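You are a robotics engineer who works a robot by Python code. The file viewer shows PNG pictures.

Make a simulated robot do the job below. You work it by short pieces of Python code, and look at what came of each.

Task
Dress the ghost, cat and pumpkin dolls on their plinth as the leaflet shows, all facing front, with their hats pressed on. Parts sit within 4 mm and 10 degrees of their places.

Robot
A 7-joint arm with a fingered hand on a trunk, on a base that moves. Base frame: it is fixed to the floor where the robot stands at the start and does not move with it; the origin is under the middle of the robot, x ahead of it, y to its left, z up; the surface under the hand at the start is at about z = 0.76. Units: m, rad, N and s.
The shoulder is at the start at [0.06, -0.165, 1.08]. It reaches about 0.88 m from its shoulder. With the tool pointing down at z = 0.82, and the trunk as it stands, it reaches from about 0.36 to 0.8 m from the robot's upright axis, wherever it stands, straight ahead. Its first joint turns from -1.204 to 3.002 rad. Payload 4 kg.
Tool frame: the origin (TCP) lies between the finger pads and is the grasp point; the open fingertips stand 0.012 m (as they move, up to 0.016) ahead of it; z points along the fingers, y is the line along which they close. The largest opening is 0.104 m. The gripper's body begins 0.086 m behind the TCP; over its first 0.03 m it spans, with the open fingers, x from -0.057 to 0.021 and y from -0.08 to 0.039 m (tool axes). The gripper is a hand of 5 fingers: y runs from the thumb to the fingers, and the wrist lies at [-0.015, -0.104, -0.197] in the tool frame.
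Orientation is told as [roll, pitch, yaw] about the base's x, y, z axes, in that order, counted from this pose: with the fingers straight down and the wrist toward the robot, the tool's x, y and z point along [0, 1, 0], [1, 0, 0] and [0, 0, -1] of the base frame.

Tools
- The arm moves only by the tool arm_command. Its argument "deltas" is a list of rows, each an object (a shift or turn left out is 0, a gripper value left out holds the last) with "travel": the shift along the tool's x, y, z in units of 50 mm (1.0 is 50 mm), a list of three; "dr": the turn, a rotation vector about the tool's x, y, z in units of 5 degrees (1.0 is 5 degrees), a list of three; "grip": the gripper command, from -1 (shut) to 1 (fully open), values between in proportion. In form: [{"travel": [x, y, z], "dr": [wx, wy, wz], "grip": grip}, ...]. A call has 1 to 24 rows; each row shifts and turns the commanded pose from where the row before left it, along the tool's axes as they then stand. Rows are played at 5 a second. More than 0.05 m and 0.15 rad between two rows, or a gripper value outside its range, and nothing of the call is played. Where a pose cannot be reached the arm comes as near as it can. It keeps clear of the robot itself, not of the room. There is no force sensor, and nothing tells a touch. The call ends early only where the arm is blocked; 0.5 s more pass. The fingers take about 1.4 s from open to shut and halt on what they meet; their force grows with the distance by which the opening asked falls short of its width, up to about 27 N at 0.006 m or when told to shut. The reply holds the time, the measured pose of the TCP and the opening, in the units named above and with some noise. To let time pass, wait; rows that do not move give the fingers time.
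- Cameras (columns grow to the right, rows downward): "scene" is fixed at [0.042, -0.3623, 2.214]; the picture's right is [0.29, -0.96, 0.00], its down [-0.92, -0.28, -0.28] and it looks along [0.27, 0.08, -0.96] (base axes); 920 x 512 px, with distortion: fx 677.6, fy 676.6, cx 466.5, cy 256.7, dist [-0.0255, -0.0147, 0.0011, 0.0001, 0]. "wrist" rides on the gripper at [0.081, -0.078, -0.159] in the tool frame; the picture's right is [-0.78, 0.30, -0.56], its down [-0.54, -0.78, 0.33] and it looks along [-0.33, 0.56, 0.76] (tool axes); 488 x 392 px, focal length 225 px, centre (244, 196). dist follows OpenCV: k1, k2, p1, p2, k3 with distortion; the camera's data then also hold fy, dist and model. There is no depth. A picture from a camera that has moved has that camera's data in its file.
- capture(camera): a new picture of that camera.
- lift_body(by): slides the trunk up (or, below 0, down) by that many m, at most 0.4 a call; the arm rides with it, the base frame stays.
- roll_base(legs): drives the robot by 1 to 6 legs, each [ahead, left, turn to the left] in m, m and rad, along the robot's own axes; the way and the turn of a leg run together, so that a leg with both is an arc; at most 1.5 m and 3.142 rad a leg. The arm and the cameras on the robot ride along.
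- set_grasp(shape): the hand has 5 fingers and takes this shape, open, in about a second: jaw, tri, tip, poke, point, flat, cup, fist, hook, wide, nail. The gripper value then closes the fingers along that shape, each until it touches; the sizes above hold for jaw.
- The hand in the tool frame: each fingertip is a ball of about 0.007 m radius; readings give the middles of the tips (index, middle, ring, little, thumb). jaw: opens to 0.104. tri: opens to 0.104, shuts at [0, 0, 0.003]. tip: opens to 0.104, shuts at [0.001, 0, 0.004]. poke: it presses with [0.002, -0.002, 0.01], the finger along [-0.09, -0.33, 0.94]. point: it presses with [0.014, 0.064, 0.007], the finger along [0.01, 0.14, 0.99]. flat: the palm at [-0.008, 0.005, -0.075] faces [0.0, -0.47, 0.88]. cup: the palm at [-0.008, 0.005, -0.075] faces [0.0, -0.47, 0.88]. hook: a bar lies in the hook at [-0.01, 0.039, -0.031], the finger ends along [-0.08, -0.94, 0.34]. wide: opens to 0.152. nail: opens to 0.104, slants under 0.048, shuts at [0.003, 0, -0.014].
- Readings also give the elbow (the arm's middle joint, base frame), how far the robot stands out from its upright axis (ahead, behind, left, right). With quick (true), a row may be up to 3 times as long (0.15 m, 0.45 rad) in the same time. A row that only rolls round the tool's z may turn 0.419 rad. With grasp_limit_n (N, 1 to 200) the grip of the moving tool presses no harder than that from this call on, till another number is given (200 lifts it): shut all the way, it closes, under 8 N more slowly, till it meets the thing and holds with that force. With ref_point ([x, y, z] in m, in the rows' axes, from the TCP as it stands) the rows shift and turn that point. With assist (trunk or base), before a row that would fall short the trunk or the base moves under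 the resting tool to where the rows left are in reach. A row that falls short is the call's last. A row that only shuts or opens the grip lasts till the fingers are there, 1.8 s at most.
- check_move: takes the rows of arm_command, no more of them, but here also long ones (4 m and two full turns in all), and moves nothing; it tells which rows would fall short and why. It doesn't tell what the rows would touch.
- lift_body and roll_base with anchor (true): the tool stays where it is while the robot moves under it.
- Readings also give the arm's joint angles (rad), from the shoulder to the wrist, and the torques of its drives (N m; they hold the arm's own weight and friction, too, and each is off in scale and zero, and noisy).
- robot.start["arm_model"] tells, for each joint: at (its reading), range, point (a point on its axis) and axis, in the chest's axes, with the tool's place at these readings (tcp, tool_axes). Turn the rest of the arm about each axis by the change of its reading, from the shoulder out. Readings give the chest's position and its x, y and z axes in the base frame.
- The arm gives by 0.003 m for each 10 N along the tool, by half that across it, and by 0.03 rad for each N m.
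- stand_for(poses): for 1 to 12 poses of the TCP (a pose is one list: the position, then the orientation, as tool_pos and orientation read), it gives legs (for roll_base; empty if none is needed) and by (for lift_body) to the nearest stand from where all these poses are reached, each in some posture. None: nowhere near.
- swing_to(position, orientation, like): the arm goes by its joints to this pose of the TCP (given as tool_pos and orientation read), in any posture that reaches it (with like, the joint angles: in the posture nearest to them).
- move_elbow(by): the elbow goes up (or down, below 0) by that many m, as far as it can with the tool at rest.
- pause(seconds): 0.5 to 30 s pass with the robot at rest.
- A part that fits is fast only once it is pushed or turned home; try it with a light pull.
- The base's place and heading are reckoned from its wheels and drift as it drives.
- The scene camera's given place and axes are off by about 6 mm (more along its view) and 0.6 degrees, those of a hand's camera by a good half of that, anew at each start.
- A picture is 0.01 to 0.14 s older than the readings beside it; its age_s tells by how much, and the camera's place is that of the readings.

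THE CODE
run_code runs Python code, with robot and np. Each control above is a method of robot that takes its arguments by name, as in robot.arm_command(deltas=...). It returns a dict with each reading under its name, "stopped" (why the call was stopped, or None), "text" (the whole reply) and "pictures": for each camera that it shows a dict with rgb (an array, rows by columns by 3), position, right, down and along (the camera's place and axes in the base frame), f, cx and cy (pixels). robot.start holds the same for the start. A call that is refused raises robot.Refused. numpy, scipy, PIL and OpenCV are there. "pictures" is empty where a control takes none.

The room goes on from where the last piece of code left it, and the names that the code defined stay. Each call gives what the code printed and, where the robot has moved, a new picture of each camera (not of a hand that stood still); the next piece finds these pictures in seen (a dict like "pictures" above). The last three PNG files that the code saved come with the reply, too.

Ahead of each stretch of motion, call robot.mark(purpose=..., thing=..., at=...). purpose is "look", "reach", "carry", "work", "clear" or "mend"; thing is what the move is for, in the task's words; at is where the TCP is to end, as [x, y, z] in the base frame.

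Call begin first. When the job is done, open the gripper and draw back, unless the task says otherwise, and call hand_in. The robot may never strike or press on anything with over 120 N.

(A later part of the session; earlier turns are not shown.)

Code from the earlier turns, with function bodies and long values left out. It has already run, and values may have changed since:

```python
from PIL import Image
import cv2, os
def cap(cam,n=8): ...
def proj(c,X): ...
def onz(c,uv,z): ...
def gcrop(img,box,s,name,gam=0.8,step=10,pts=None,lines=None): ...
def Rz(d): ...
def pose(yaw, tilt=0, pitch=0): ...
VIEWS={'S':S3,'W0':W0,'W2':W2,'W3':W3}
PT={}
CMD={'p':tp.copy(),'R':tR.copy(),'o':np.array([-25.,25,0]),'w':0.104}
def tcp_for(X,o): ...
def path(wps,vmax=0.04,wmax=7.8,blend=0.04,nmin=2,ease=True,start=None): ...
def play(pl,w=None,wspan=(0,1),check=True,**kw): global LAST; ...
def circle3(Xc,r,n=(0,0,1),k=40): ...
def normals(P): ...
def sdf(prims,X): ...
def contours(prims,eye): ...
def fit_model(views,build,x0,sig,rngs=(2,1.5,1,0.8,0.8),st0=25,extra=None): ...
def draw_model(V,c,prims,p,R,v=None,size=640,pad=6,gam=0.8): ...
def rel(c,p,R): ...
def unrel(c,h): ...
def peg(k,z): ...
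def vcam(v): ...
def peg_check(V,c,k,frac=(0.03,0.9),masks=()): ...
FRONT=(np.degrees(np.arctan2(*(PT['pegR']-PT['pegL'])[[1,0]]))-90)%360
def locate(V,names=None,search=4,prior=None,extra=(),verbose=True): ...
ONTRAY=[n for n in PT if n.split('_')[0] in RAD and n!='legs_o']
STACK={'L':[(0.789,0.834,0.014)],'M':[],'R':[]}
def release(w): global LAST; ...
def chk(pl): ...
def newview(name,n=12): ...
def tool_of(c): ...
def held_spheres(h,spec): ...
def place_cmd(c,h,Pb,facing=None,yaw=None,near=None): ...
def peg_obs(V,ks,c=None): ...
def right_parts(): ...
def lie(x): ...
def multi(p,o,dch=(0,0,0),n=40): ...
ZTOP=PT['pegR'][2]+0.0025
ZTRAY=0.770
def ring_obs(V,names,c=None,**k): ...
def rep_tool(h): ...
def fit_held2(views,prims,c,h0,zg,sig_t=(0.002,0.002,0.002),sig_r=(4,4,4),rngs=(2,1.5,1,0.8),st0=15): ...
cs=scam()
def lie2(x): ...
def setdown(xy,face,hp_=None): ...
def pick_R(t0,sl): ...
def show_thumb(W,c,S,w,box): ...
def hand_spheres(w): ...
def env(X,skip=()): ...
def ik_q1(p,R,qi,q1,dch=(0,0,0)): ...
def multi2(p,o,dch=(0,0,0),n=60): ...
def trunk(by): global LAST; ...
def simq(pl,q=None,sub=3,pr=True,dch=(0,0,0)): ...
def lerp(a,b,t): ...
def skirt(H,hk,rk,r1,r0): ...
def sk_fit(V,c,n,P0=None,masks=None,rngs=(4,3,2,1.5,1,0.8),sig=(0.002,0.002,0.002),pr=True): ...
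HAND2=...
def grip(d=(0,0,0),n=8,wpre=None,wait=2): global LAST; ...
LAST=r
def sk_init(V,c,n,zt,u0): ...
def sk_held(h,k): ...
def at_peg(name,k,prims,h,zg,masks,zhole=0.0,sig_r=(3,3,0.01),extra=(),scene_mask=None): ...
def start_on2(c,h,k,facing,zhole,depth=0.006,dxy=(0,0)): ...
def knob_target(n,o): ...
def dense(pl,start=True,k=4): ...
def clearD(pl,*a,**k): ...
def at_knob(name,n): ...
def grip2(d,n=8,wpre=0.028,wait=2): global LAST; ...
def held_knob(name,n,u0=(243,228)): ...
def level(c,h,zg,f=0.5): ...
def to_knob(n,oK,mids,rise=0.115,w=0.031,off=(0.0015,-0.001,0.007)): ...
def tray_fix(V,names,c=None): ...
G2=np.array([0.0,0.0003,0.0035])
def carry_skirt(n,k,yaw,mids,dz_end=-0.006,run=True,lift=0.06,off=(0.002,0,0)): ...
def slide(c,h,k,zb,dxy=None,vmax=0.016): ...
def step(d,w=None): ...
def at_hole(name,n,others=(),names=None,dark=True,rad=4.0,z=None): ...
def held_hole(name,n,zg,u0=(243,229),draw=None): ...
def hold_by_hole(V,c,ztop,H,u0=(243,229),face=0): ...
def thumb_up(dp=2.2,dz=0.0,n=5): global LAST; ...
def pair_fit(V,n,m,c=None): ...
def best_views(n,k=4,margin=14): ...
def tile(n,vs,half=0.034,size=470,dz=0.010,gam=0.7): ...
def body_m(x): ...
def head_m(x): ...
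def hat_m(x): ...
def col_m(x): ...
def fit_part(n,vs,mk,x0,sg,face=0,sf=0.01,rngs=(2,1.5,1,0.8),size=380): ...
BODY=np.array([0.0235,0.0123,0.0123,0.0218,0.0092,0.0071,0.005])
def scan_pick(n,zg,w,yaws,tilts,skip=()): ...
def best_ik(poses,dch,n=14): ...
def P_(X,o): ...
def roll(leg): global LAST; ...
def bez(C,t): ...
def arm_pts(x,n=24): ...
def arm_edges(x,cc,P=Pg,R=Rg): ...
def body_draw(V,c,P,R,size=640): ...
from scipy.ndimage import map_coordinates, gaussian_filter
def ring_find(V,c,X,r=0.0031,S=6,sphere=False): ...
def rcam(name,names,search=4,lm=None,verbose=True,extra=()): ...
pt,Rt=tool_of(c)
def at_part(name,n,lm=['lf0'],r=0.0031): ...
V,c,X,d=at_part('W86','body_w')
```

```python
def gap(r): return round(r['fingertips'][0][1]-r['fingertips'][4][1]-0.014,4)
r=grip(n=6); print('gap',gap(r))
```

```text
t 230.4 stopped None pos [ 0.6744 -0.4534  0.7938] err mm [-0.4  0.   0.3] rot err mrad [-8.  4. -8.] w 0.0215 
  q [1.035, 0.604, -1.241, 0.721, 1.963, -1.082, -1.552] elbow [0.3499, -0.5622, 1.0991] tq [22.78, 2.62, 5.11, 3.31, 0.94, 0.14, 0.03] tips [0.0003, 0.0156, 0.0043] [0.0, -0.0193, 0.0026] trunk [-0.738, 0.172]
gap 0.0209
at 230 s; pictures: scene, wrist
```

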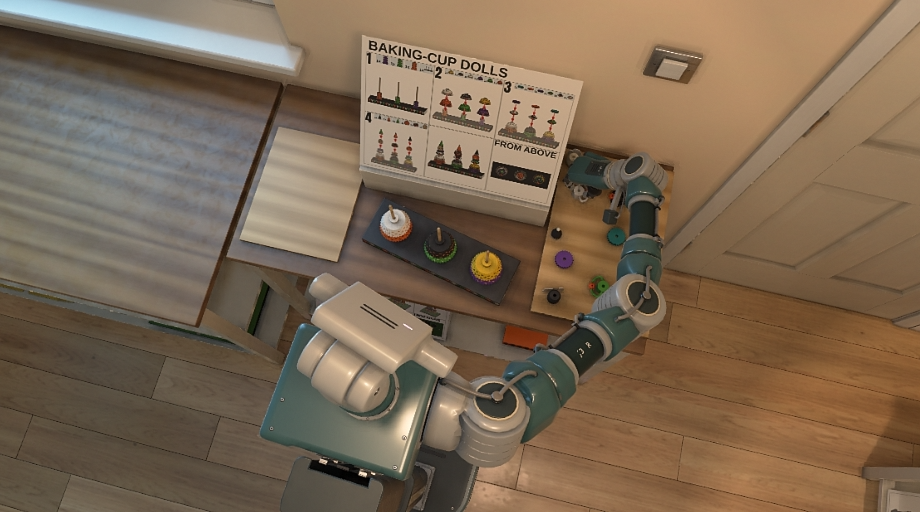

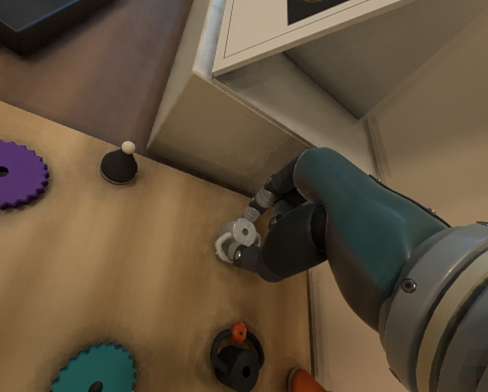

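```python
V,c,X,d=at_part('W87','body_w')
Image.fromarray(body_draw(V,c,np.r_[X[:2],ZTRAY],Rz(-70))).save('a.png')
```

```text
located by 3 corr [-0.8 -1.6 -0.2 -1.  -0.5  0.8] res px 0.135
  holes 3 [[-0.1, 0.2], [0.0, -1.1], [-0.0, 0.6]] tool-cmd [-2.7 -1.2  0.2]
body_w px [244.8 231.4] at [ 0.6728 -0.4552  0.7935] rel pinch [ 0.47 -0.87  3.34] along/across [-0.74 -0.65  3.34]
at 230 s; pictures: a.png
```

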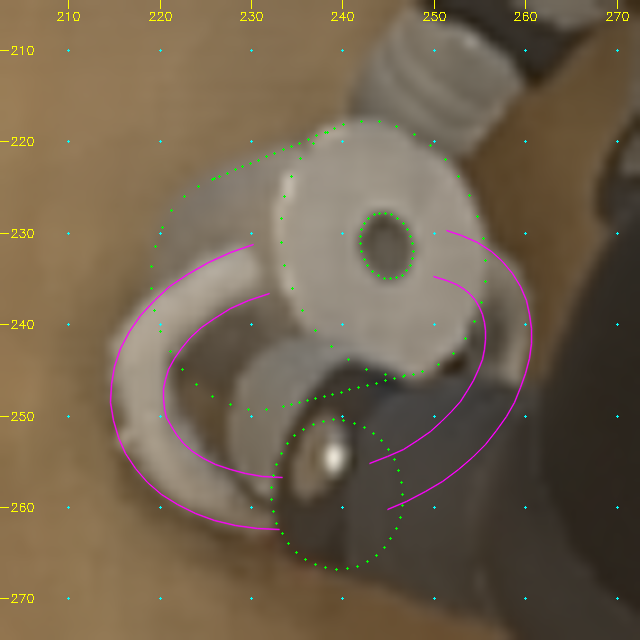

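```python
_contours0=globals().get('_contours0',contours); _sdf0=globals().get('_sdf0',sdf)
def contours(prims,eye):
    out=_contours0([p for p in prims if p[0] not in('tube','poly')],eye)
    for p in prims:
        if p[0]=='tube':
            X=p[1]; n=np.cross(np.gradient(X,axis=0),X-eye); n/=np.linalg.norm(n,axis=1)[:,None]; out+=[X+n*p[2],X-n*p[2]]
        if p[0]=='poly': out.append(p[1])
    return out
def sdf(prims,X):
    d=_sdf0([p for p in prims if p[0] not in('tube','poly')],X)
    for p in prims:
        if p[0]=='tube': d=np.minimum(d,np.linalg.norm(X[...,None,:]-p[1],axis=-1).min(-1)-p[2]+0.0002)
    return d
XA=np.array([0.4,11,17.9, 3.6,29.0,13.8, 19,25,8.5, 21.8,6,8, 2.45])*1e-3
BMA=body_m(BODY)+[('tube',A,XA[12]) for A in arm_pts(XA,22)]
mTb=[(226,252),(229,244),(237,240.5),(244,244),(252,245),(259,245),(262,200),(290,200),(290,290),(258,276),(238,271),(231,262)]; mIb=[(240,216),(243,205),(262,195),(270,215),(256,223),(252,222),(245,217)]
HAND3=[(260,246),(262,228),(262,214),(250,190),(300,140),(335,140),(380,168),(488,205),(488,392),(375,392),(370,335),(325,270),(272,289),(255,284)]
MB=[HAND3,mTb,mIb]
c=rcam('W87',['col_t','body_k','hat_k','col_p'],lm=['lf0'],extra=[],verbose=False) if False else c
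pt,Rt=tool_of(c); X=onz(c,np.array([244.8,231.4]),(pt+Rt@G2)[2]+0.0038); h=rel(c,X-[0,0,0.0235],Rz(-70))
h,im=fit_held2([(V,c,MB)],BMA,c,h,0.0197,sig_t=(0.0007,0.0007,0.0003),sig_r=(2,2,4)); rep_tool(h); Image.fromarray(im).save('a.png')
ONTRAY.remove('body_w')
def body_held(h): return held_spheres(h,[((0,0,0.006),0.0135),((0,0,0.017),0.0135),((0.022,0,0.009),0.0075)]+[(tuple(a),0.003) for A in arm_pts(XA,7) for a in A])
pa,oa=place_cmd(c,h,peg('L',ZTOP+0.012),facing=FRONT,near=-40); print(pa,oa); pa=pa+[0.001,-0.001,0]; p0=CMD['p'].copy(); o0=CMD['o'].copy()
pl=path([(p0+[0,-0.008,0.06],o0),((0.565,-0.46,0.955),o0+(oa-o0)*0.2),((0.48,-0.26,0.985),o0+(oa-o0)*0.65),(pa+[0,0,0.014],oa),(pa,oa)],vmax=0.04,wmax=7,blend=0.04)
pl=[lerp((p0,o0),pl[0],0.3)]+pl; chk(pl); clearD(pl,0.022,held=body_held(h),thr=0.025,skip=('table',)); print(simq(pl,pr=False)[::3].round(2))
```

```text
held shift mm [-0.1   0.11 -0.02] rot deg [ 1.9  -0.95  0.56] sd [0.19 0.13 0.26] [0.62 0.52 0.52] res 0.19
  axis [-0.0164 -0.0332  0.9993] facing -69.4 bottom [ 0.6727 -0.4546  0.7705]
axis point nearest the pinch [-0.3 -0.9  0. ] at height 19.7 axis in tool [-0.0413 -0.0281 -0.9988] side axis in tool [-0.8304  0.5568  0.0186]
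[ 0.4734 -0.0885  0.9618] [-43.4762  -2.3645   1.611 ]
22 rows: every row is in reach
clearance mm: [(3, 'pegL', 'held', 88), (12, 'box', 'index', 0), (15, 'leaflet', 'index', 19)]
[[ 1.04  0.6  -1.23  0.71  1.97 -1.1  -1.57]
 [ 1.09  0.87 -1.26  1.19  1.9  -1.02 -1.18]
 [ 1.12  1.2  -1.29  1.8   1.58 -0.83 -0.41]
 [ 1.1   1.14 -1.27  2.13  1.   -0.99  0.5 ]
 [ 1.1   0.87 -1.28  2.29  0.69 -1.48  1.14]
 [ 1.1   0.48 -1.32  2.21  0.59 -1.95  1.58]
 [ 1.39  0.14 -1.6   1.93  0.91 -2.01  2.19]
 [ 1.43 -0.07 -1.68  1.67  1.06 -2.    2.43]]
at 230 s; pictures: scene, wrist, a.png
```

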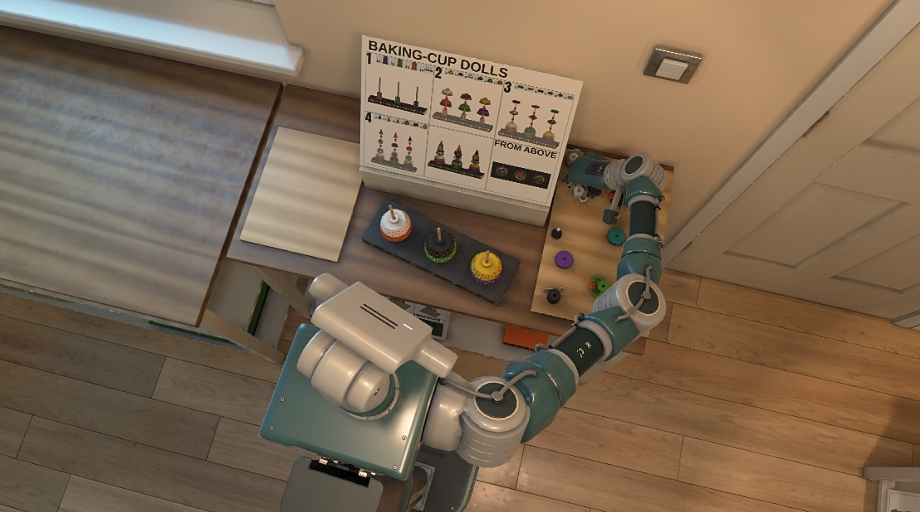

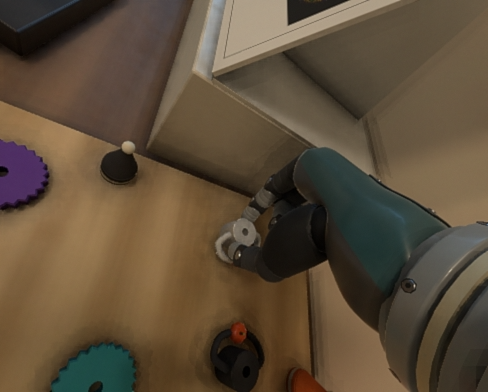

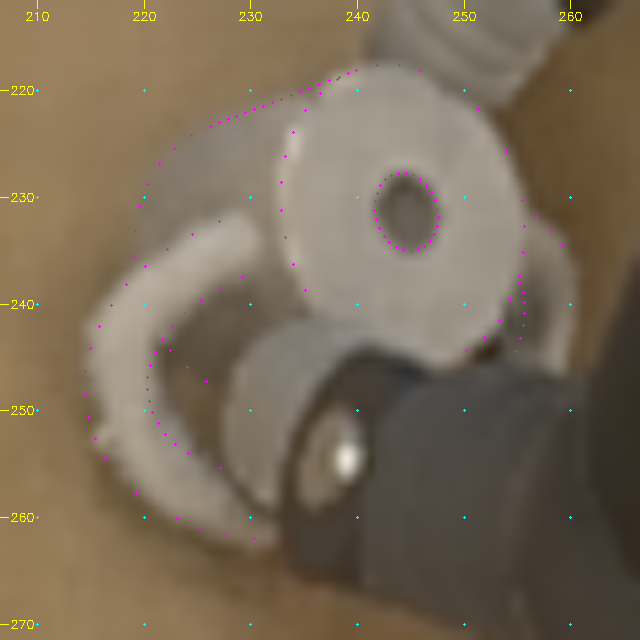

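```python
robot.mark(purpose='carry',thing='white body',at=[float(a) for a in peg('L',0.879)]); r=play(pl); print('gap',gap(r))
```

```text
t 235.3 stopped None pos [ 0.4751 -0.087   0.9612] err mm [ 0.7  2.5 -0.6] rot err mrad [-8.  2. -7.] w 0.0215 
  q [1.438, -0.08, -1.686, 1.655, 1.077, -2.0, 2.431] elbow [0.4321, -0.3377, 1.196] tq [20.29, -1.18, 6.87, 1.6, -0.47, -0.89, 0.07] tips [0.0003, 0.0156, 0.0043] [0.0, -0.0193, 0.0026] trunk [-0.738, 0.172]
gap 0.0209
at 235 s; pictures: scene, wrist
```

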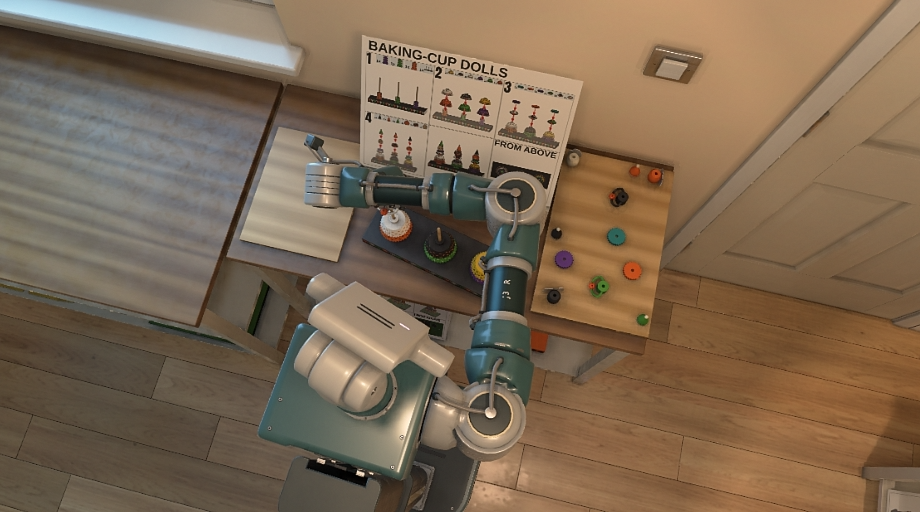

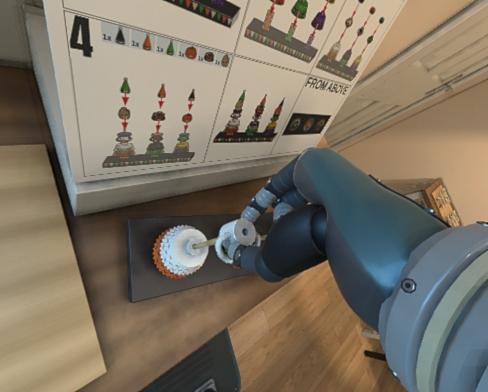

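```python
VS=np.array([0.0012,0.0012,0.001,0.003,0.003,0.003])
V,c,h,im=at_peg('W88','L',BMA,h,0.0197,MB,sig_r=(3,3,4)); peg_check(V,c,'L',frac=(0.1,0.45)); S=cap('scene',12)
b=draw_model(S,cs,BMA,*unrel(c,h),pad=10)
Image.fromarray(np.hstack([im,b,gcrop(V['rgbf'],(170,190,290,310),640/120,None,pts=[proj(c,peg('L',ZTOP))])[:640]])).save('a.png')
```

```text
located by 29 corr [ 1.1 -0.6 -1.  -1.1  2.4 -1.2] res px 0.042
pegs seen 0 tool minus cmd [-0.1  1.1 -1.1] [-8.  5. -8.]
held shift mm [0.   0.03 0.02] rot deg [ 3.2  -0.35 -2.86] sd [0.07 0.36 0.49] [0.53 0.45 0.55] res 0.19
  axis [-0.0016 -0.0483  0.9988] facing 167.0 bottom [ 0.4735 -0.0872  0.9376]
axis point nearest the pinch [-0.2 -1.   0. ] at height 19.7 axis in tool [-0.0864  0.0057 -0.9962] side axis in tool [-0.8534  0.5156  0.077 ]
hole entry minus peg top [ 0.88  1.02 10.97]
peg L seen offset along [-1.    0.04 -0.  ] mm: 0.05 nan n 11
at 235 s; pictures: a.png
```

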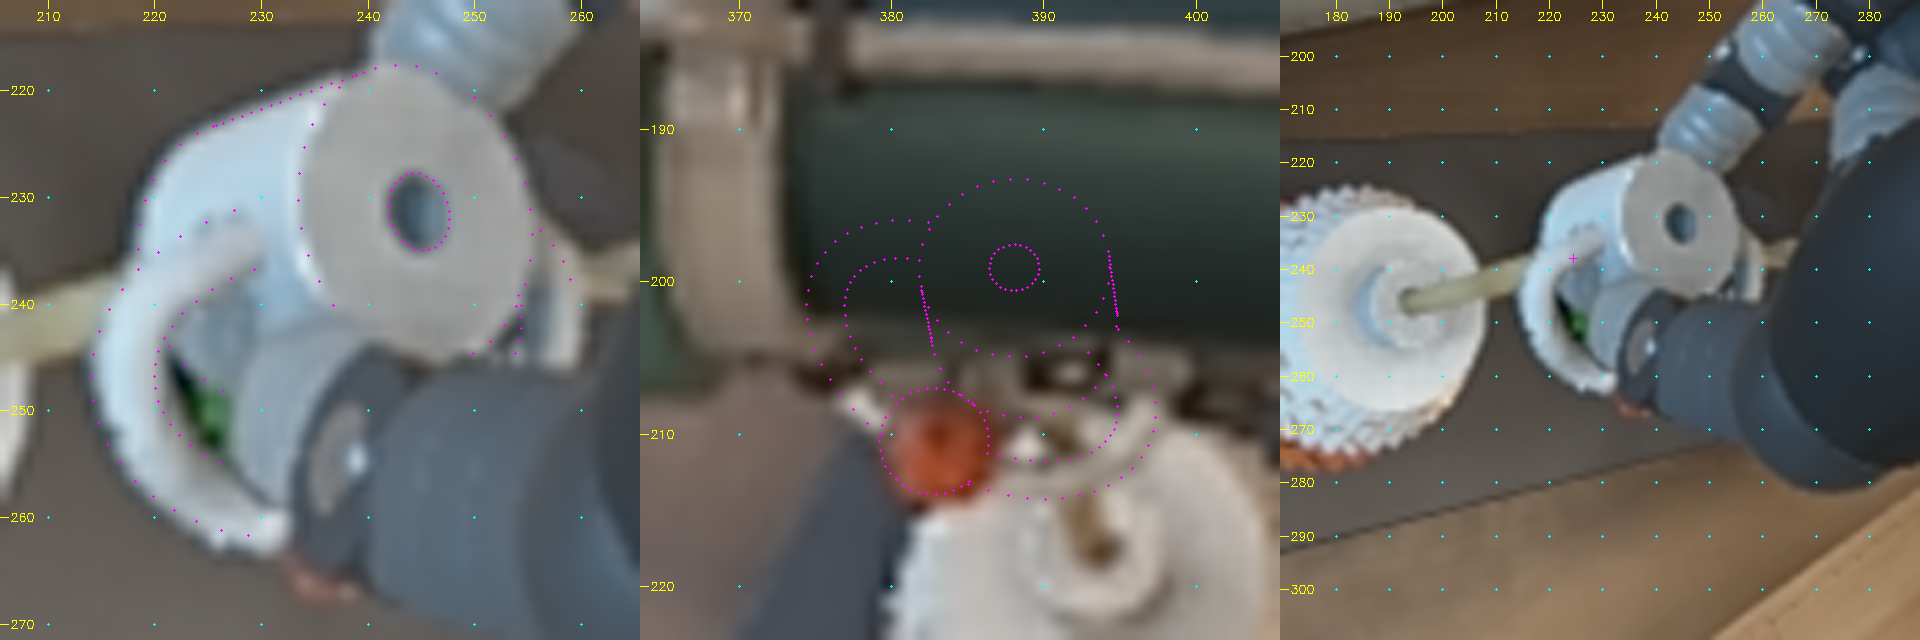

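```python
h=level(c,h,0.0197,0.55); r=start_on2(c,h,'L',168.5,0.0,depth=0.009)
```

```text
move [ -0.8   0.1 -10.9] [ 1.4 -0.9 -0.8]
t 237.1 stopped None pos [ 0.4742 -0.0865  0.9406] err mm [ 0.6  2.9 -1.3] rot err mrad [-6.  5. -4.] w 0.0214 
  q [1.412, -0.089, -1.724, 1.635, 1.044, -1.974, 2.409] elbow [0.4305, -0.3379, 1.1833] tq [18.99, -0.78, 6.48, 1.88, -0.55, -0.68, 0.01] tips [0.0003, 0.0156, 0.0043] [0.0, -0.0193, 0.0026] trunk [-0.738, 0.172]
at 237 s; pictures: scene, wrist
```

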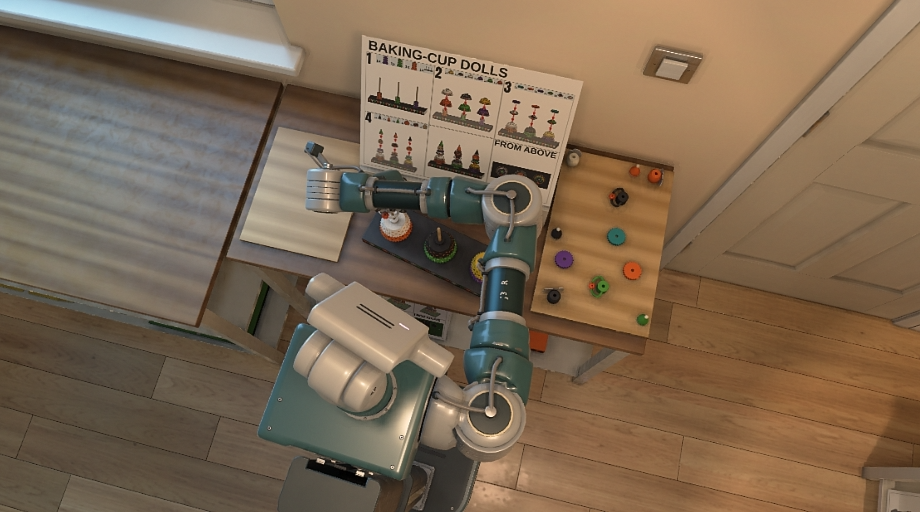

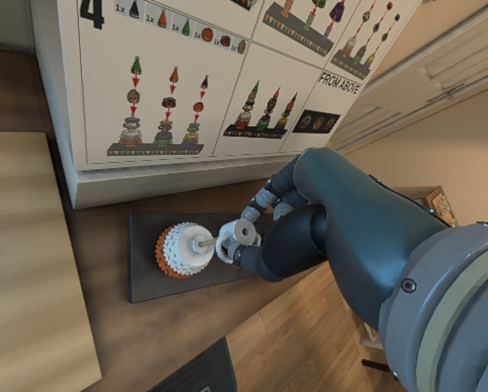

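```python
V,c,h,im=at_peg('W89','L',BMA,h,0.0197,MB,sig_r=(3,3,4)); S=cap('scene',12)
b=draw_model(S,cs,BMA,*unrel(c,h),pad=10)
Image.fromarray(np.hstack([im,b])).save('a.png')
```

```text
located by 29 corr [ 0.2  0.4 -0.  -0.5  2.3 -2.6] res px 0.047
pegs seen 0 tool minus cmd [ 0.3  1.4 -1.3] [-6.  6. -6.]
held shift mm [-0.03  0.14  0.17] rot deg [1.81 0.01 0.74] sd [0.07 0.35 0.47] [0.49 0.43 0.59] res 0.19
  axis [ 0.0017 -0.0338  0.9994] facing 169.4 bottom [ 0.473  -0.0871  0.9176]
axis point nearest the pinch [-0.2 -1.1  0. ] at height 19.5 axis in tool [-0.0898  0.0095 -0.9959] side axis in tool [-0.8463  0.5265  0.0813]
hole entry minus peg top [ 0.39  1.19 -9.02]
at 237 s; pictures: a.png
```

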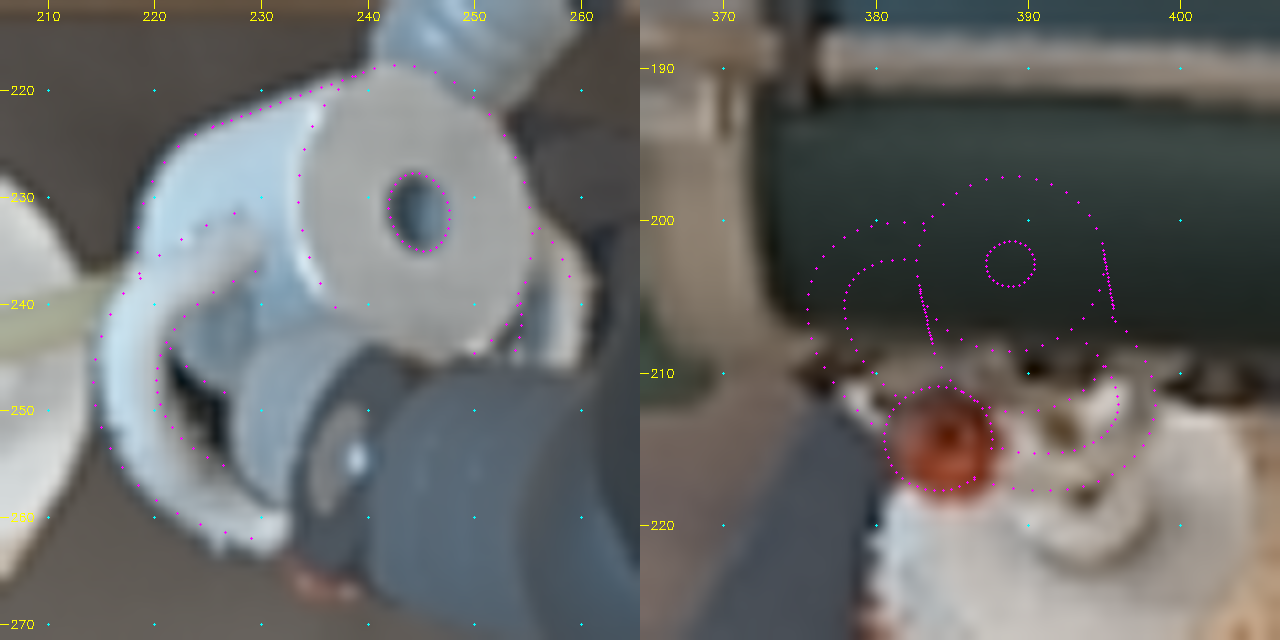

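```python
def pivot_slide(dz,dt,zs,dxy=(0,0),run=True,k='L'):
    Gp=np.array([0.0003,0,0.0042]); X0=CMD['p']+CMD['R']@Gp; o0=CMD['o'].copy(); pl=[]
    n=int(np.ceil(-dz/0.010))+1; zz=list(np.linspace(0,dz+0.003,n)[1:])+[dz+0.001,dz]
    for z in zz:
        t=dt*np.clip((z-zs[0])/(zs[1]-zs[0]),0,1); o=o0+[0,t,0]; pl.append((X0+[dxy[0],dxy[1],z]-pose(*o)@Gp,o))
    clearD(pl,0.022,skip=('doll'+k,),thr=0.015,tips=False)
    if run: return play(pl)
    return pl
r=pivot_slide(-0.0612,12.5,(-0.008,-0.036),dxy=(-0.0003,-0.0002)); print('gap',gap(r))
```

```text
clearance mm: [(4, 'pegL', 'curl', 19)]
t 239.0 stopped None pos [ 0.4732 -0.0886  0.8802] err mm [ 0.5  1.7 -0.4] rot err mrad [-6.  2. -6.] w 0.021 
  q [1.279, -0.014, -1.829, 1.737, 0.766, -1.841, 2.585] elbow [0.4233, -0.3625, 1.1395] tq [17.76, -1.25, 5.55, 2.42, -0.14, -1.24, -0.09] tips [-0.0005, 0.0153, 0.0041] [0.0, -0.0193, 0.0026] trunk [-0.738, 0.172]
gap 0.0206
at 239 s; pictures: scene, wrist
```

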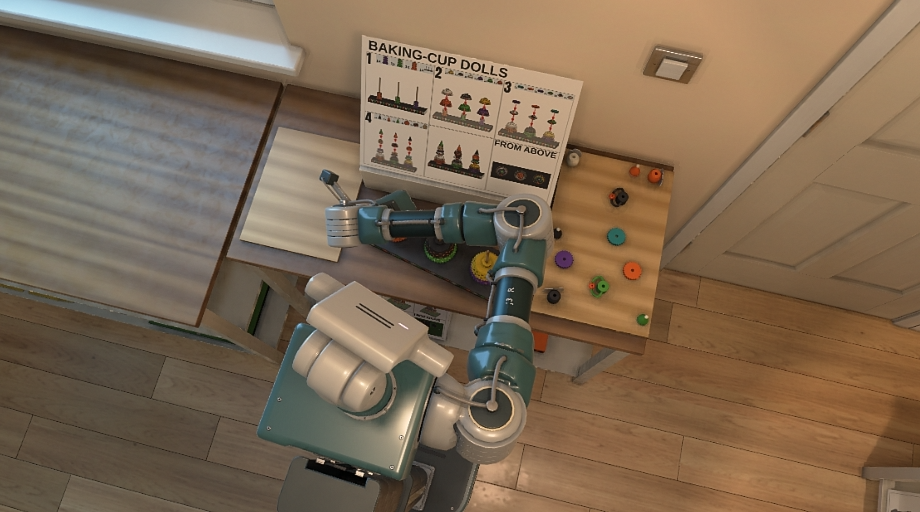

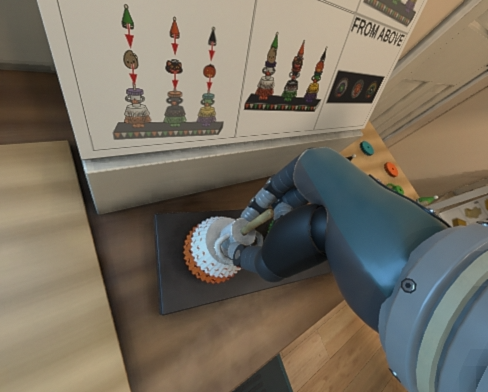

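```python
V=newview('W90'); c,x=locate(V); S=cap('scene',12); print('tool-cmd',(tool_of(c)[0]-CMD['p'])*1e3)
mPeg2=[(240,226),(278,203),(285,212),(249,237),(241,236)]
def body_on(views,k,face=FRONT,z=0.8557,sz=0.0015):
    build=lambda x,i:(BMA,peg(k,z)+x[:3],Rz(face+x[3]))
    x,sd,D,rm=fit_model(views,build,np.zeros(4),[.0004,.0004,sz,5],rngs=(2,1.5,1,0.8),st0=15); print('body on',k,'shift',(x[:3]*1e3).round(2),'facing',round(face+x[3],1),'+-',round(sd[3],1),'res',round(rm,2))
    return x,np.hstack([draw_model(v[0],v[1],*build(x,0),v=d[3],gam=0.7) for v,d in zip(views,D)])
x,im=body_on([(V,c,MB+[mPeg2])],'L'); Image.fromarray(np.hstack([im,draw_model(S,cs,BMA,peg('L',0.8557),Rz(FRONT),pad=10)])).save('a.png')
```

```text
located by 16 corr [ 0.7 -0.5 -0.4 -3.4  1.1 -2.3] res px 0.07
tool-cmd [-0.1126  0.4015 -1.5998]
body on L shift [-0.13  0.43  0.97] facing 169.8 +- 0.5 res 0.22
at 239 s; pictures: a.png
```

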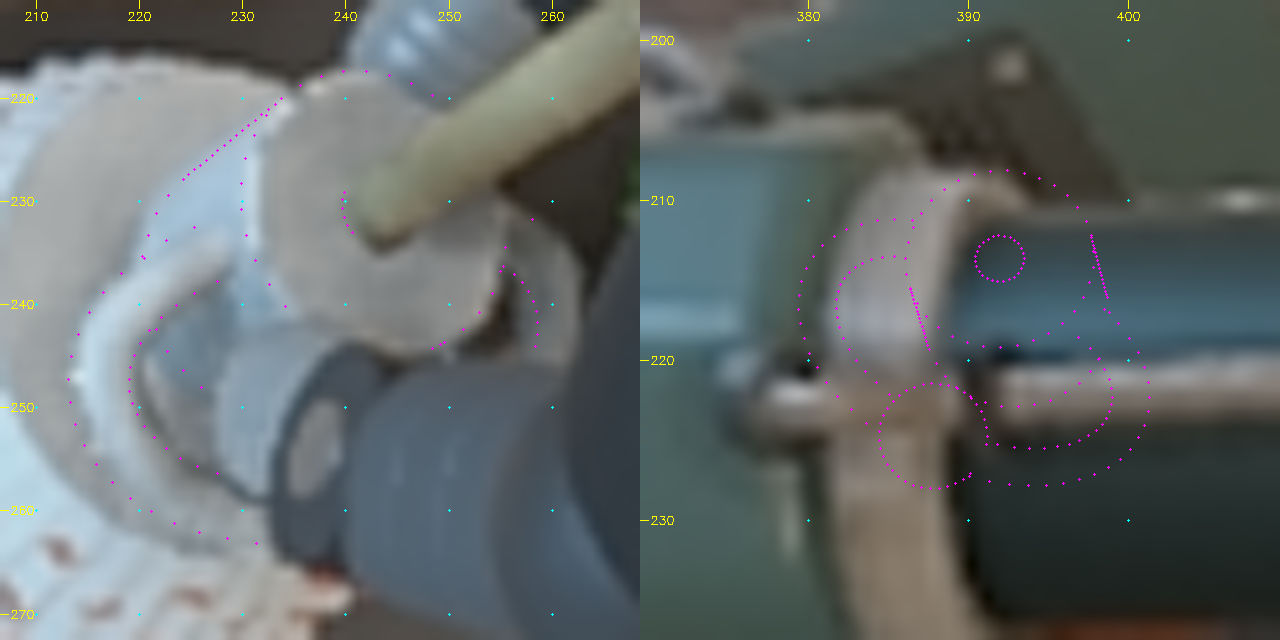

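```python
robot.mark(purpose='clear',thing='white body',at=[float(CMD['p'][0]),float(CMD['p'][1]),0.965])
r=release(0.033)
print(gap(r))
```

```text
t 240.5 stopped None pos [ 0.4748 -0.0891  0.8787] err mm [ 2.1  1.2 -1.9] rot err mrad [-9.  2. -5.] w 0.0341 
  q [1.279, -0.014, -1.829, 1.733, 0.766, -1.84, 2.581] elbow [0.4212, -0.3618, 1.1398] tq [18.81, -1.96, 6.58, 2.97, -0.58, -0.68, 0.01] tips [0.0002, 0.0231, 0.0045] [0.0001, -0.0251, 0.0032] trunk [-0.738, 0.172]
0.0342
at 241 s; pictures: scene, wrist
```

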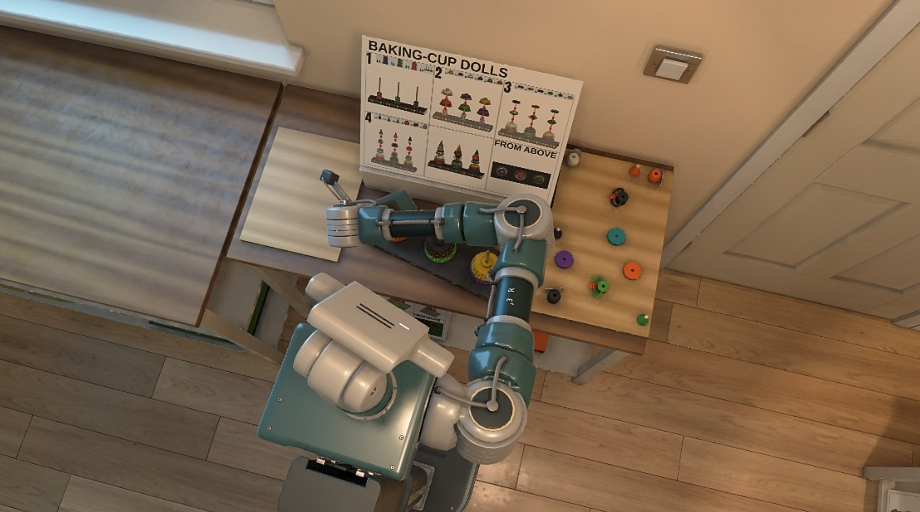

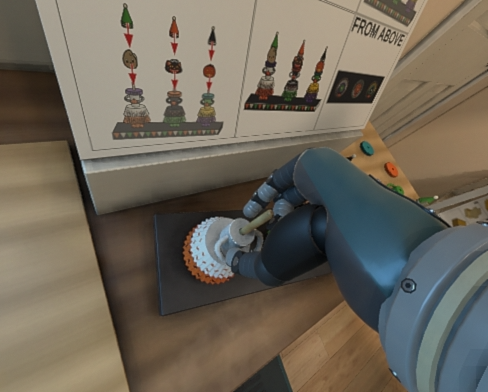

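```python
V=newview('W91'); c,x=locate(V,extra=peg_obs(V,['M','R']))
xx,im=body_on([(V,c,MB+[mPeg2])],'L'); Image.fromarray(np.hstack([im,cv2.resize(gcrop(V['rgbf'],(195,195,295,295),6.4,None),(640,640))])).save('a.png')
STACK['L']=STACK['L']+[(0.856,0.8795,0.0125),(0.860,0.875,0.029)]
scan_pick('body_k',0.7897,0.035,[-65,-60,-55,-50,-45],[0,6,12,18])
print(LAST['joint angles'])
```

```text
located by 16 corr [ 1.4 -0.2 -0.2 -2.6  0.1 -1.8] res px 0.057
body on L shift [ 0.95 -0.91 -2.66] facing 174.1 +- 0.6 res 0.28
body_k
  t   0  23leafl  22leafl  19leafl  17leafl  16leafl
  t   6    .        .      29leafl  28leafl  29leafl
  t  12    .        .        .        .        .    
  t  18    .        .        .        .        .    
[1.279, -0.014, -1.829, 1.733, 0.766, -1.84, 2.581]
at 241 s; pictures: a.png
```

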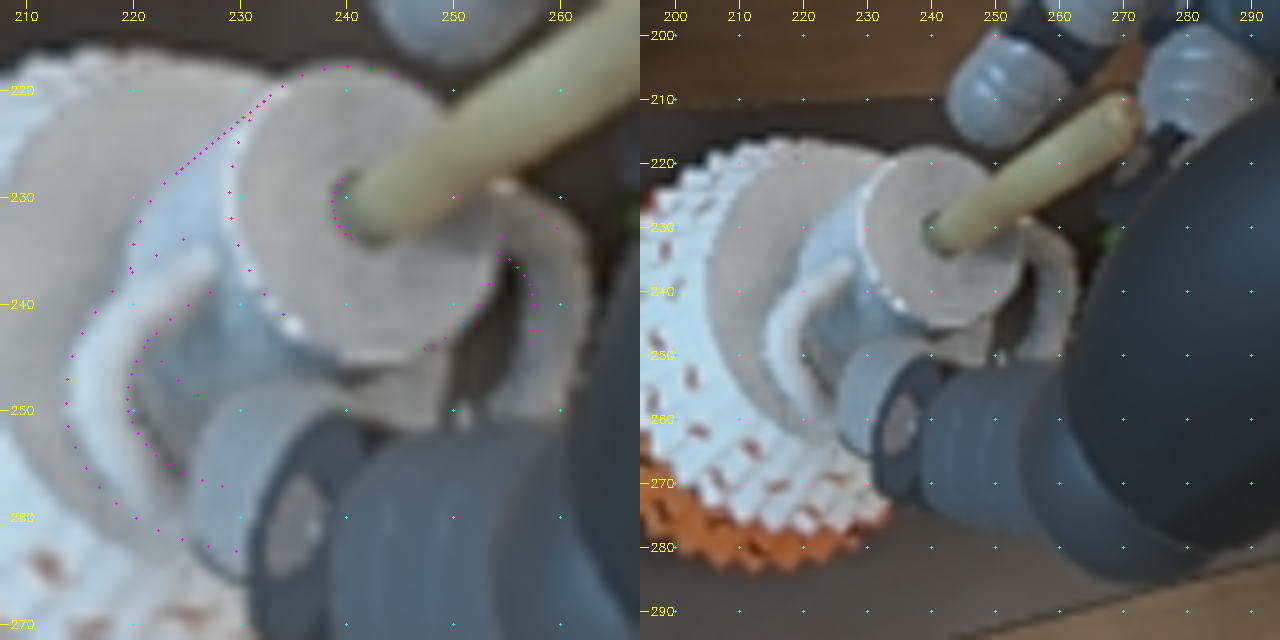

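```python
oB=np.array([-55.,12.,-1.]); XB=np.r_[PT['body_k'][:2],0.7897]; pB=tcp_for(XB,oB)+[0.002,0.001,0]
p0=CMD['p'].copy(); o0=CMD['o'].copy()
pl1=path([(p0+[0,0,0.02],o0),(p0+[0,0,0.085],o0),(np.array([0.50,-0.33,0.975]),(-52,12,-1)),(np.array([0.62,-0.52,0.90]),oB),(pB+[0,0,0.05],oB),(pB+[0,0,0.012],oB)],blend=0.03)
clearD(pl1,0.033,thr=0.015); chk(pl1); Q=simq(pl1[::3]+[pl1[-1]])
print(np.array([p for p,o in pl1[:6]]))
```

```text
clearance mm: [(-5, 'dollL', 'itip', 0), (0, 'body_k', 'ttip', 76), (5, 'pegL', 'curl', 2)]
19 rows: every row is in reach
[ 1.31  0.01 -1.79  1.78  0.79 -1.87  2.58] 0.0
[ 1.41  0.18 -1.69  2.    0.89 -1.96  2.58] 0.0
[ 1.44  0.53 -1.72  2.2   0.83 -1.91  2.55] 0.0
[ 1.46  0.84 -1.78  2.19  0.73 -1.71  2.39] 0.0
[ 1.43  0.99 -1.82  1.96  0.66 -1.41  2.19] 0.0
[ 1.37  0.94 -1.83  1.58  0.67 -1.12  2.05] 0.0
[ 1.25  0.8  -1.84  1.27  0.66 -0.94  2.03] 0.0
[ 1.25  0.8  -1.84  1.27  0.66 -0.94  2.03] 0.0
[[ 0.4727 -0.0903  0.8998]
 [ 0.4727 -0.0904  0.9383]
 [ 0.4752 -0.1122  0.9658]
 [ 0.4795 -0.1504  0.9679]
 [ 0.4839 -0.1886  0.9694]
 [ 0.4882 -0.2268  0.9709]]
at 241 s; pictures: scene, wrist
```

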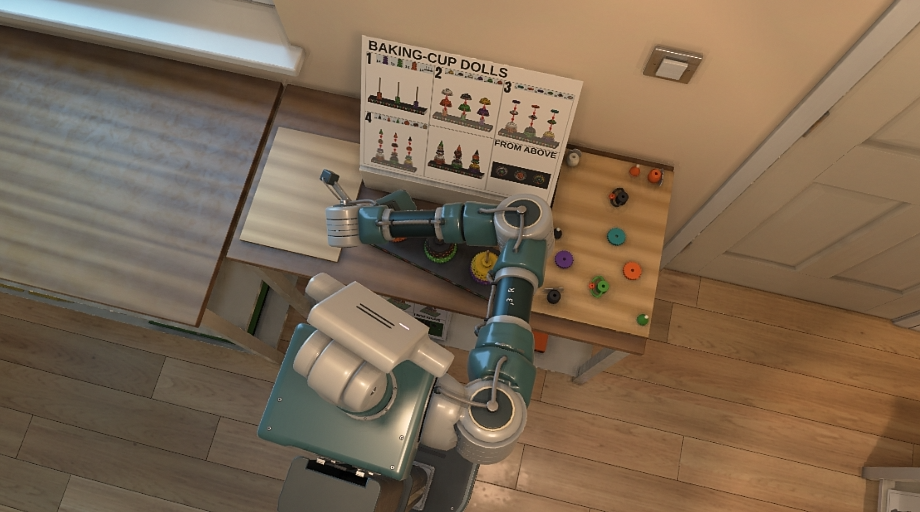

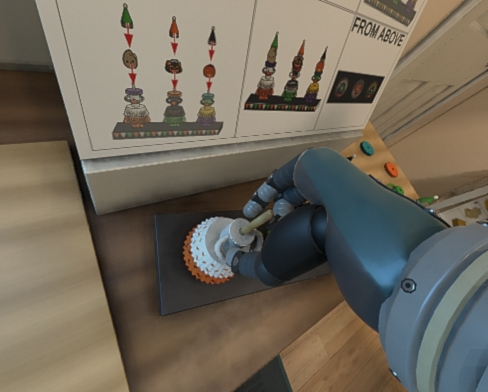

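```python
up=[(p0+[0,0,z],o0) for z in (0.004,0.014,0.032,0.054,0.074)]
pl2=path([(p0+[0,0,0.090],o0),(np.array([0.50,-0.33,0.975]),(-52,12,-1)),(np.array([0.62,-0.52,0.90]),oB),(pB+[0,0,0.05],oB),(pB+[0,0,0.013],oB)],blend=0.03,start=up[-1])
clearD(up+pl2,0.033,thr=0.015)
robot.mark(purpose='clear',thing='white body',at=[float(a) for a in up[-1][0]])
play(up[:4])
robot.mark(purpose='reach',thing='black body',at=[float(a) for a in pB])
r=play(up[4:]+pl2,w=0.035,wspan=(0.3,0.6))
```

```text
clearance mm: [(-5, 'dollL', 'itip', 0), (1, 'body_k', 'ttip', 88), (5, 'pegL', 'curl', 0)]
t 241.8 stopped None pos [ 0.475  -0.0901  0.9341] err mm [ 2.3  0.2 -0.5] rot err mrad [-9.  1. -2.] w 0.0343 
  q [1.365, -0.003, -1.744, 1.806, 0.859, -1.92, 2.567] elbow [0.4294, -0.3639, 1.1705] tq [19.17, -0.97, 6.89, 2.2, -0.59, -0.73, 0.08] tips [0.0, 0.0237, 0.0037] [0.0001, -0.0251, 0.0032] trunk [-0.738, 0.172]
t 246.0 stopped None pos [ 0.6865 -0.5558  0.8068] err mm [-2.1 -1.9  0.7] rot err mrad [-6.  6. -7.] w 0.0355 
  q [1.365, 0.782, -2.021, 1.3, 0.712, -0.925, 2.112] elbow [0.3422, -0.6078, 1.1785] tq [21.19, 0.74, 5.94, -0.66, -0.78, -0.35, 0.06] tips [0.0002, 0.0249, 0.0044] [0.0001, -0.0251, 0.0032] trunk [-0.738, 0.172]
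at 246 s; pictures: scene, wrist
```

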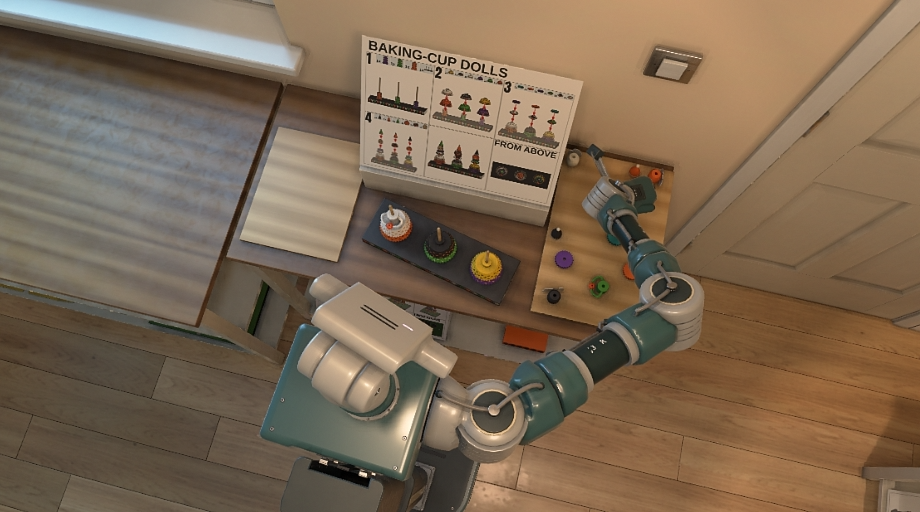

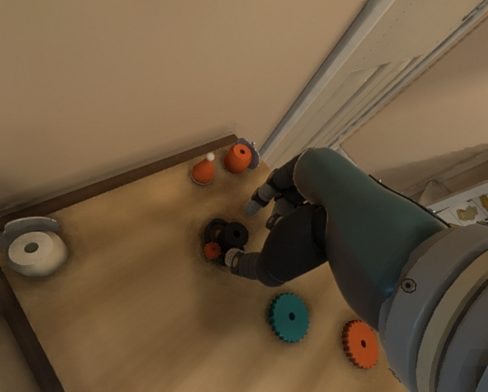

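```python
V,c,X,d=at_part('W92','body_k')
S=cap('scene',10); VIEWS['S92']=S
Pk=np.r_[X[:2],ZTRAY]
build=lambda x,i:(BMA,Pk+[x[0],x[1],0],Rz(89.8+x[2]))
xx,sd,D,rm=fit_model([(V,c,MB)],build,np.zeros(3),[.0005,.0005,4],rngs=(1.5,1,0.8),st0=8); print(xx,sd,rm)
im=draw_model(V,c,*build(xx,0),v=D[0][3],gam=0.5)
Image.fromarray(np.hstack([im,cv2.resize(gcrop(S['rgbf'],(365,190,435,260),9,None),(640,640))])).save('a.png')
Image.fromarray(np.hstack([cv2.resize(gcrop(V['rgbf'],(0,205,80,285),8,None,gam=0.6),(640,640)),cv2.resize(gcrop(V['rgbf'],(185,120,265,200),8,None,gam=0.6),(640,640))])).save('b.png')
```

```text
located by 6 corr [-0.8 -0.4 -0.2 -0.2 -0.3 -0.5] res px 0.047
  holes 6 [[0.1, -0.0], [-0.0, 0.0], [-0.1, -0.1], [0.1, 0.4], [-0.0, 0.0], [0.0, -0.1]] tool-cmd [-3.6 -2.   0.6]
body_k px [236.3 233.5] at [ 0.6874 -0.5547  0.7935] rel pinch [ 1.65  1.12 -9.76] along/across [ 0.03  1.99 -9.76]
[-0.0001  0.0001 -0.1937] [0.0001 0.0001 0.4309] 0.19186184877410697
at 246 s; pictures: a.png, b.png
```

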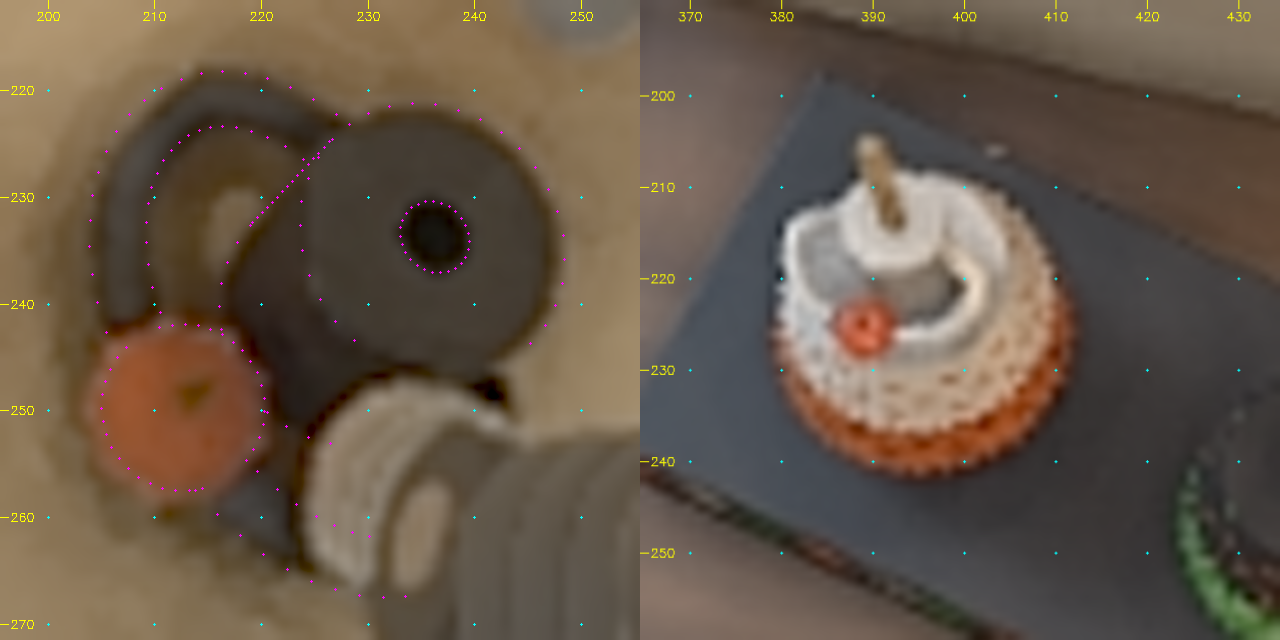

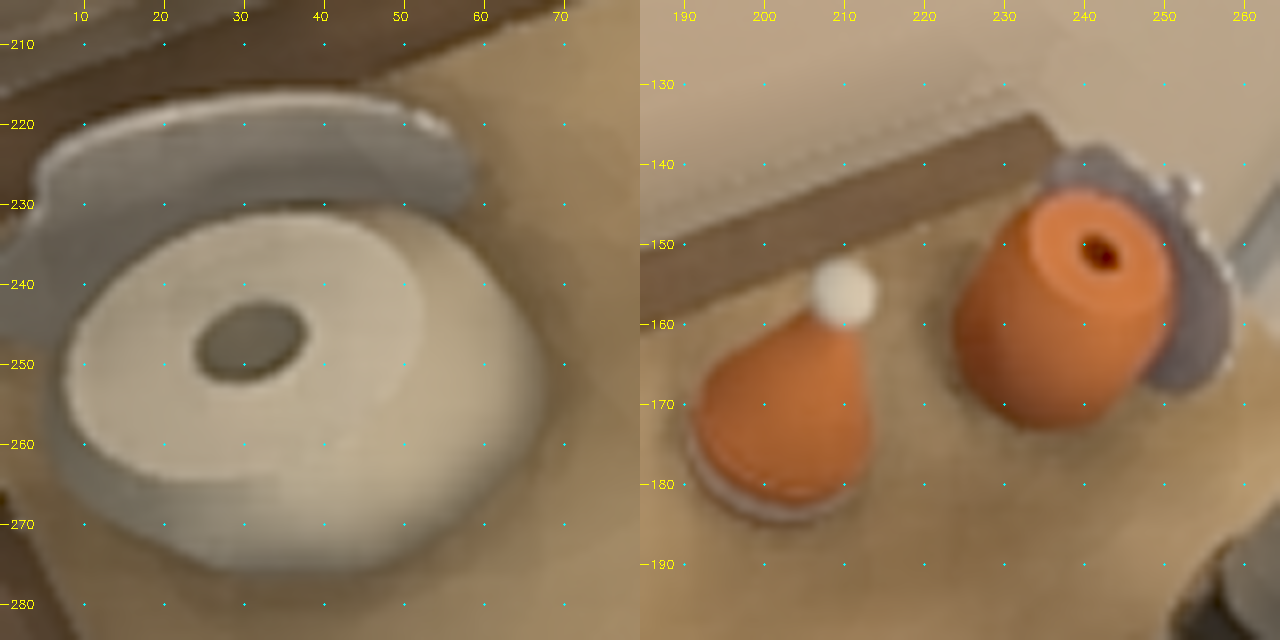

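```python
r=step([d[0],d[1],d[2]-0.0038])
```

```text
t 247.4 stopped None pos [ 0.6884 -0.5548  0.7937] err mm [-1.8 -2.   1.1] rot err mrad [-6.  6. -7.] w 0.0356 
  q [1.333, 0.757, -2.014, 1.257, 0.703, -0.906, 2.119] elbow [0.3443, -0.6035, 1.1727] tq [21.0, 0.88, 5.94, -1.36, -0.59, -0.38, 0.02] tips [0.0002, 0.0249, 0.0044] [0.0001, -0.0251, 0.0032] trunk [-0.738, 0.172]
at 247 s; pictures: scene, wrist
```

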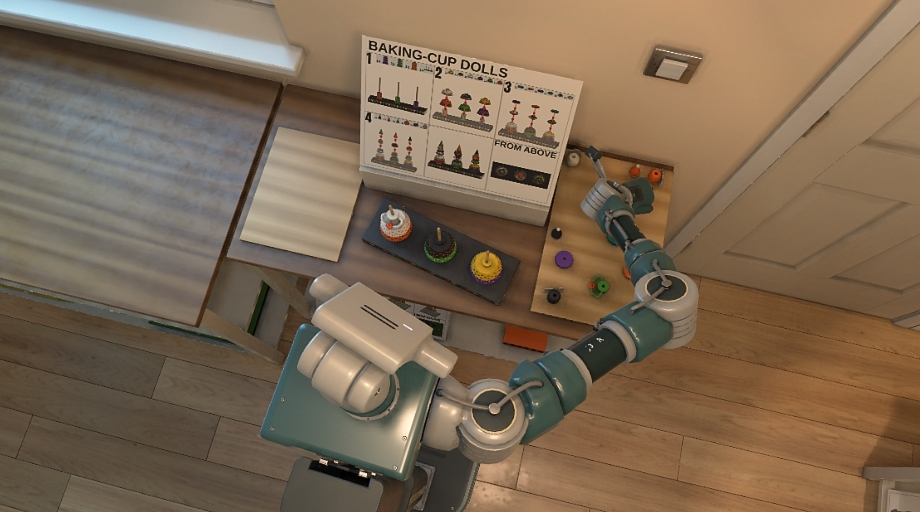

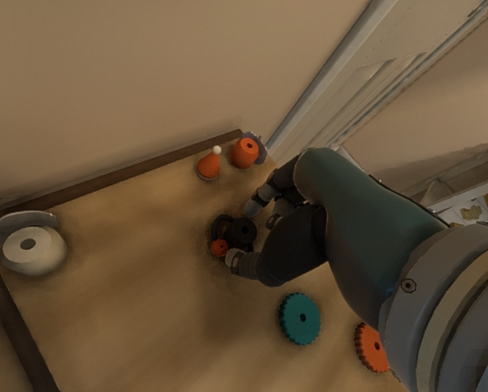

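```python
V,c,X,d=at_part('W93','body_k')
Image.fromarray(gcrop(V['rgbf'],(190,190,290,290),8,None,gam=0.5)).save('a.png')
```

```text
located by 5 corr [ 0.1  0.4 -0.7  1.5 -0.9 -1.2] res px 0.145
  holes 5 [[0.1, 0.9], [-0.1, -0.2], [0.1, 0.5], [-0.0, -0.2], [-0.1, -0.2]] tool-cmd [-2.8 -1.6  1. ]
body_k px [244.6 229.5] at [ 0.688  -0.5552  0.7935] rel pinch [-0.22 -0.9   3.35] along/across [ 0.62 -0.69  3.35]
at 247 s; pictures: a.png
```

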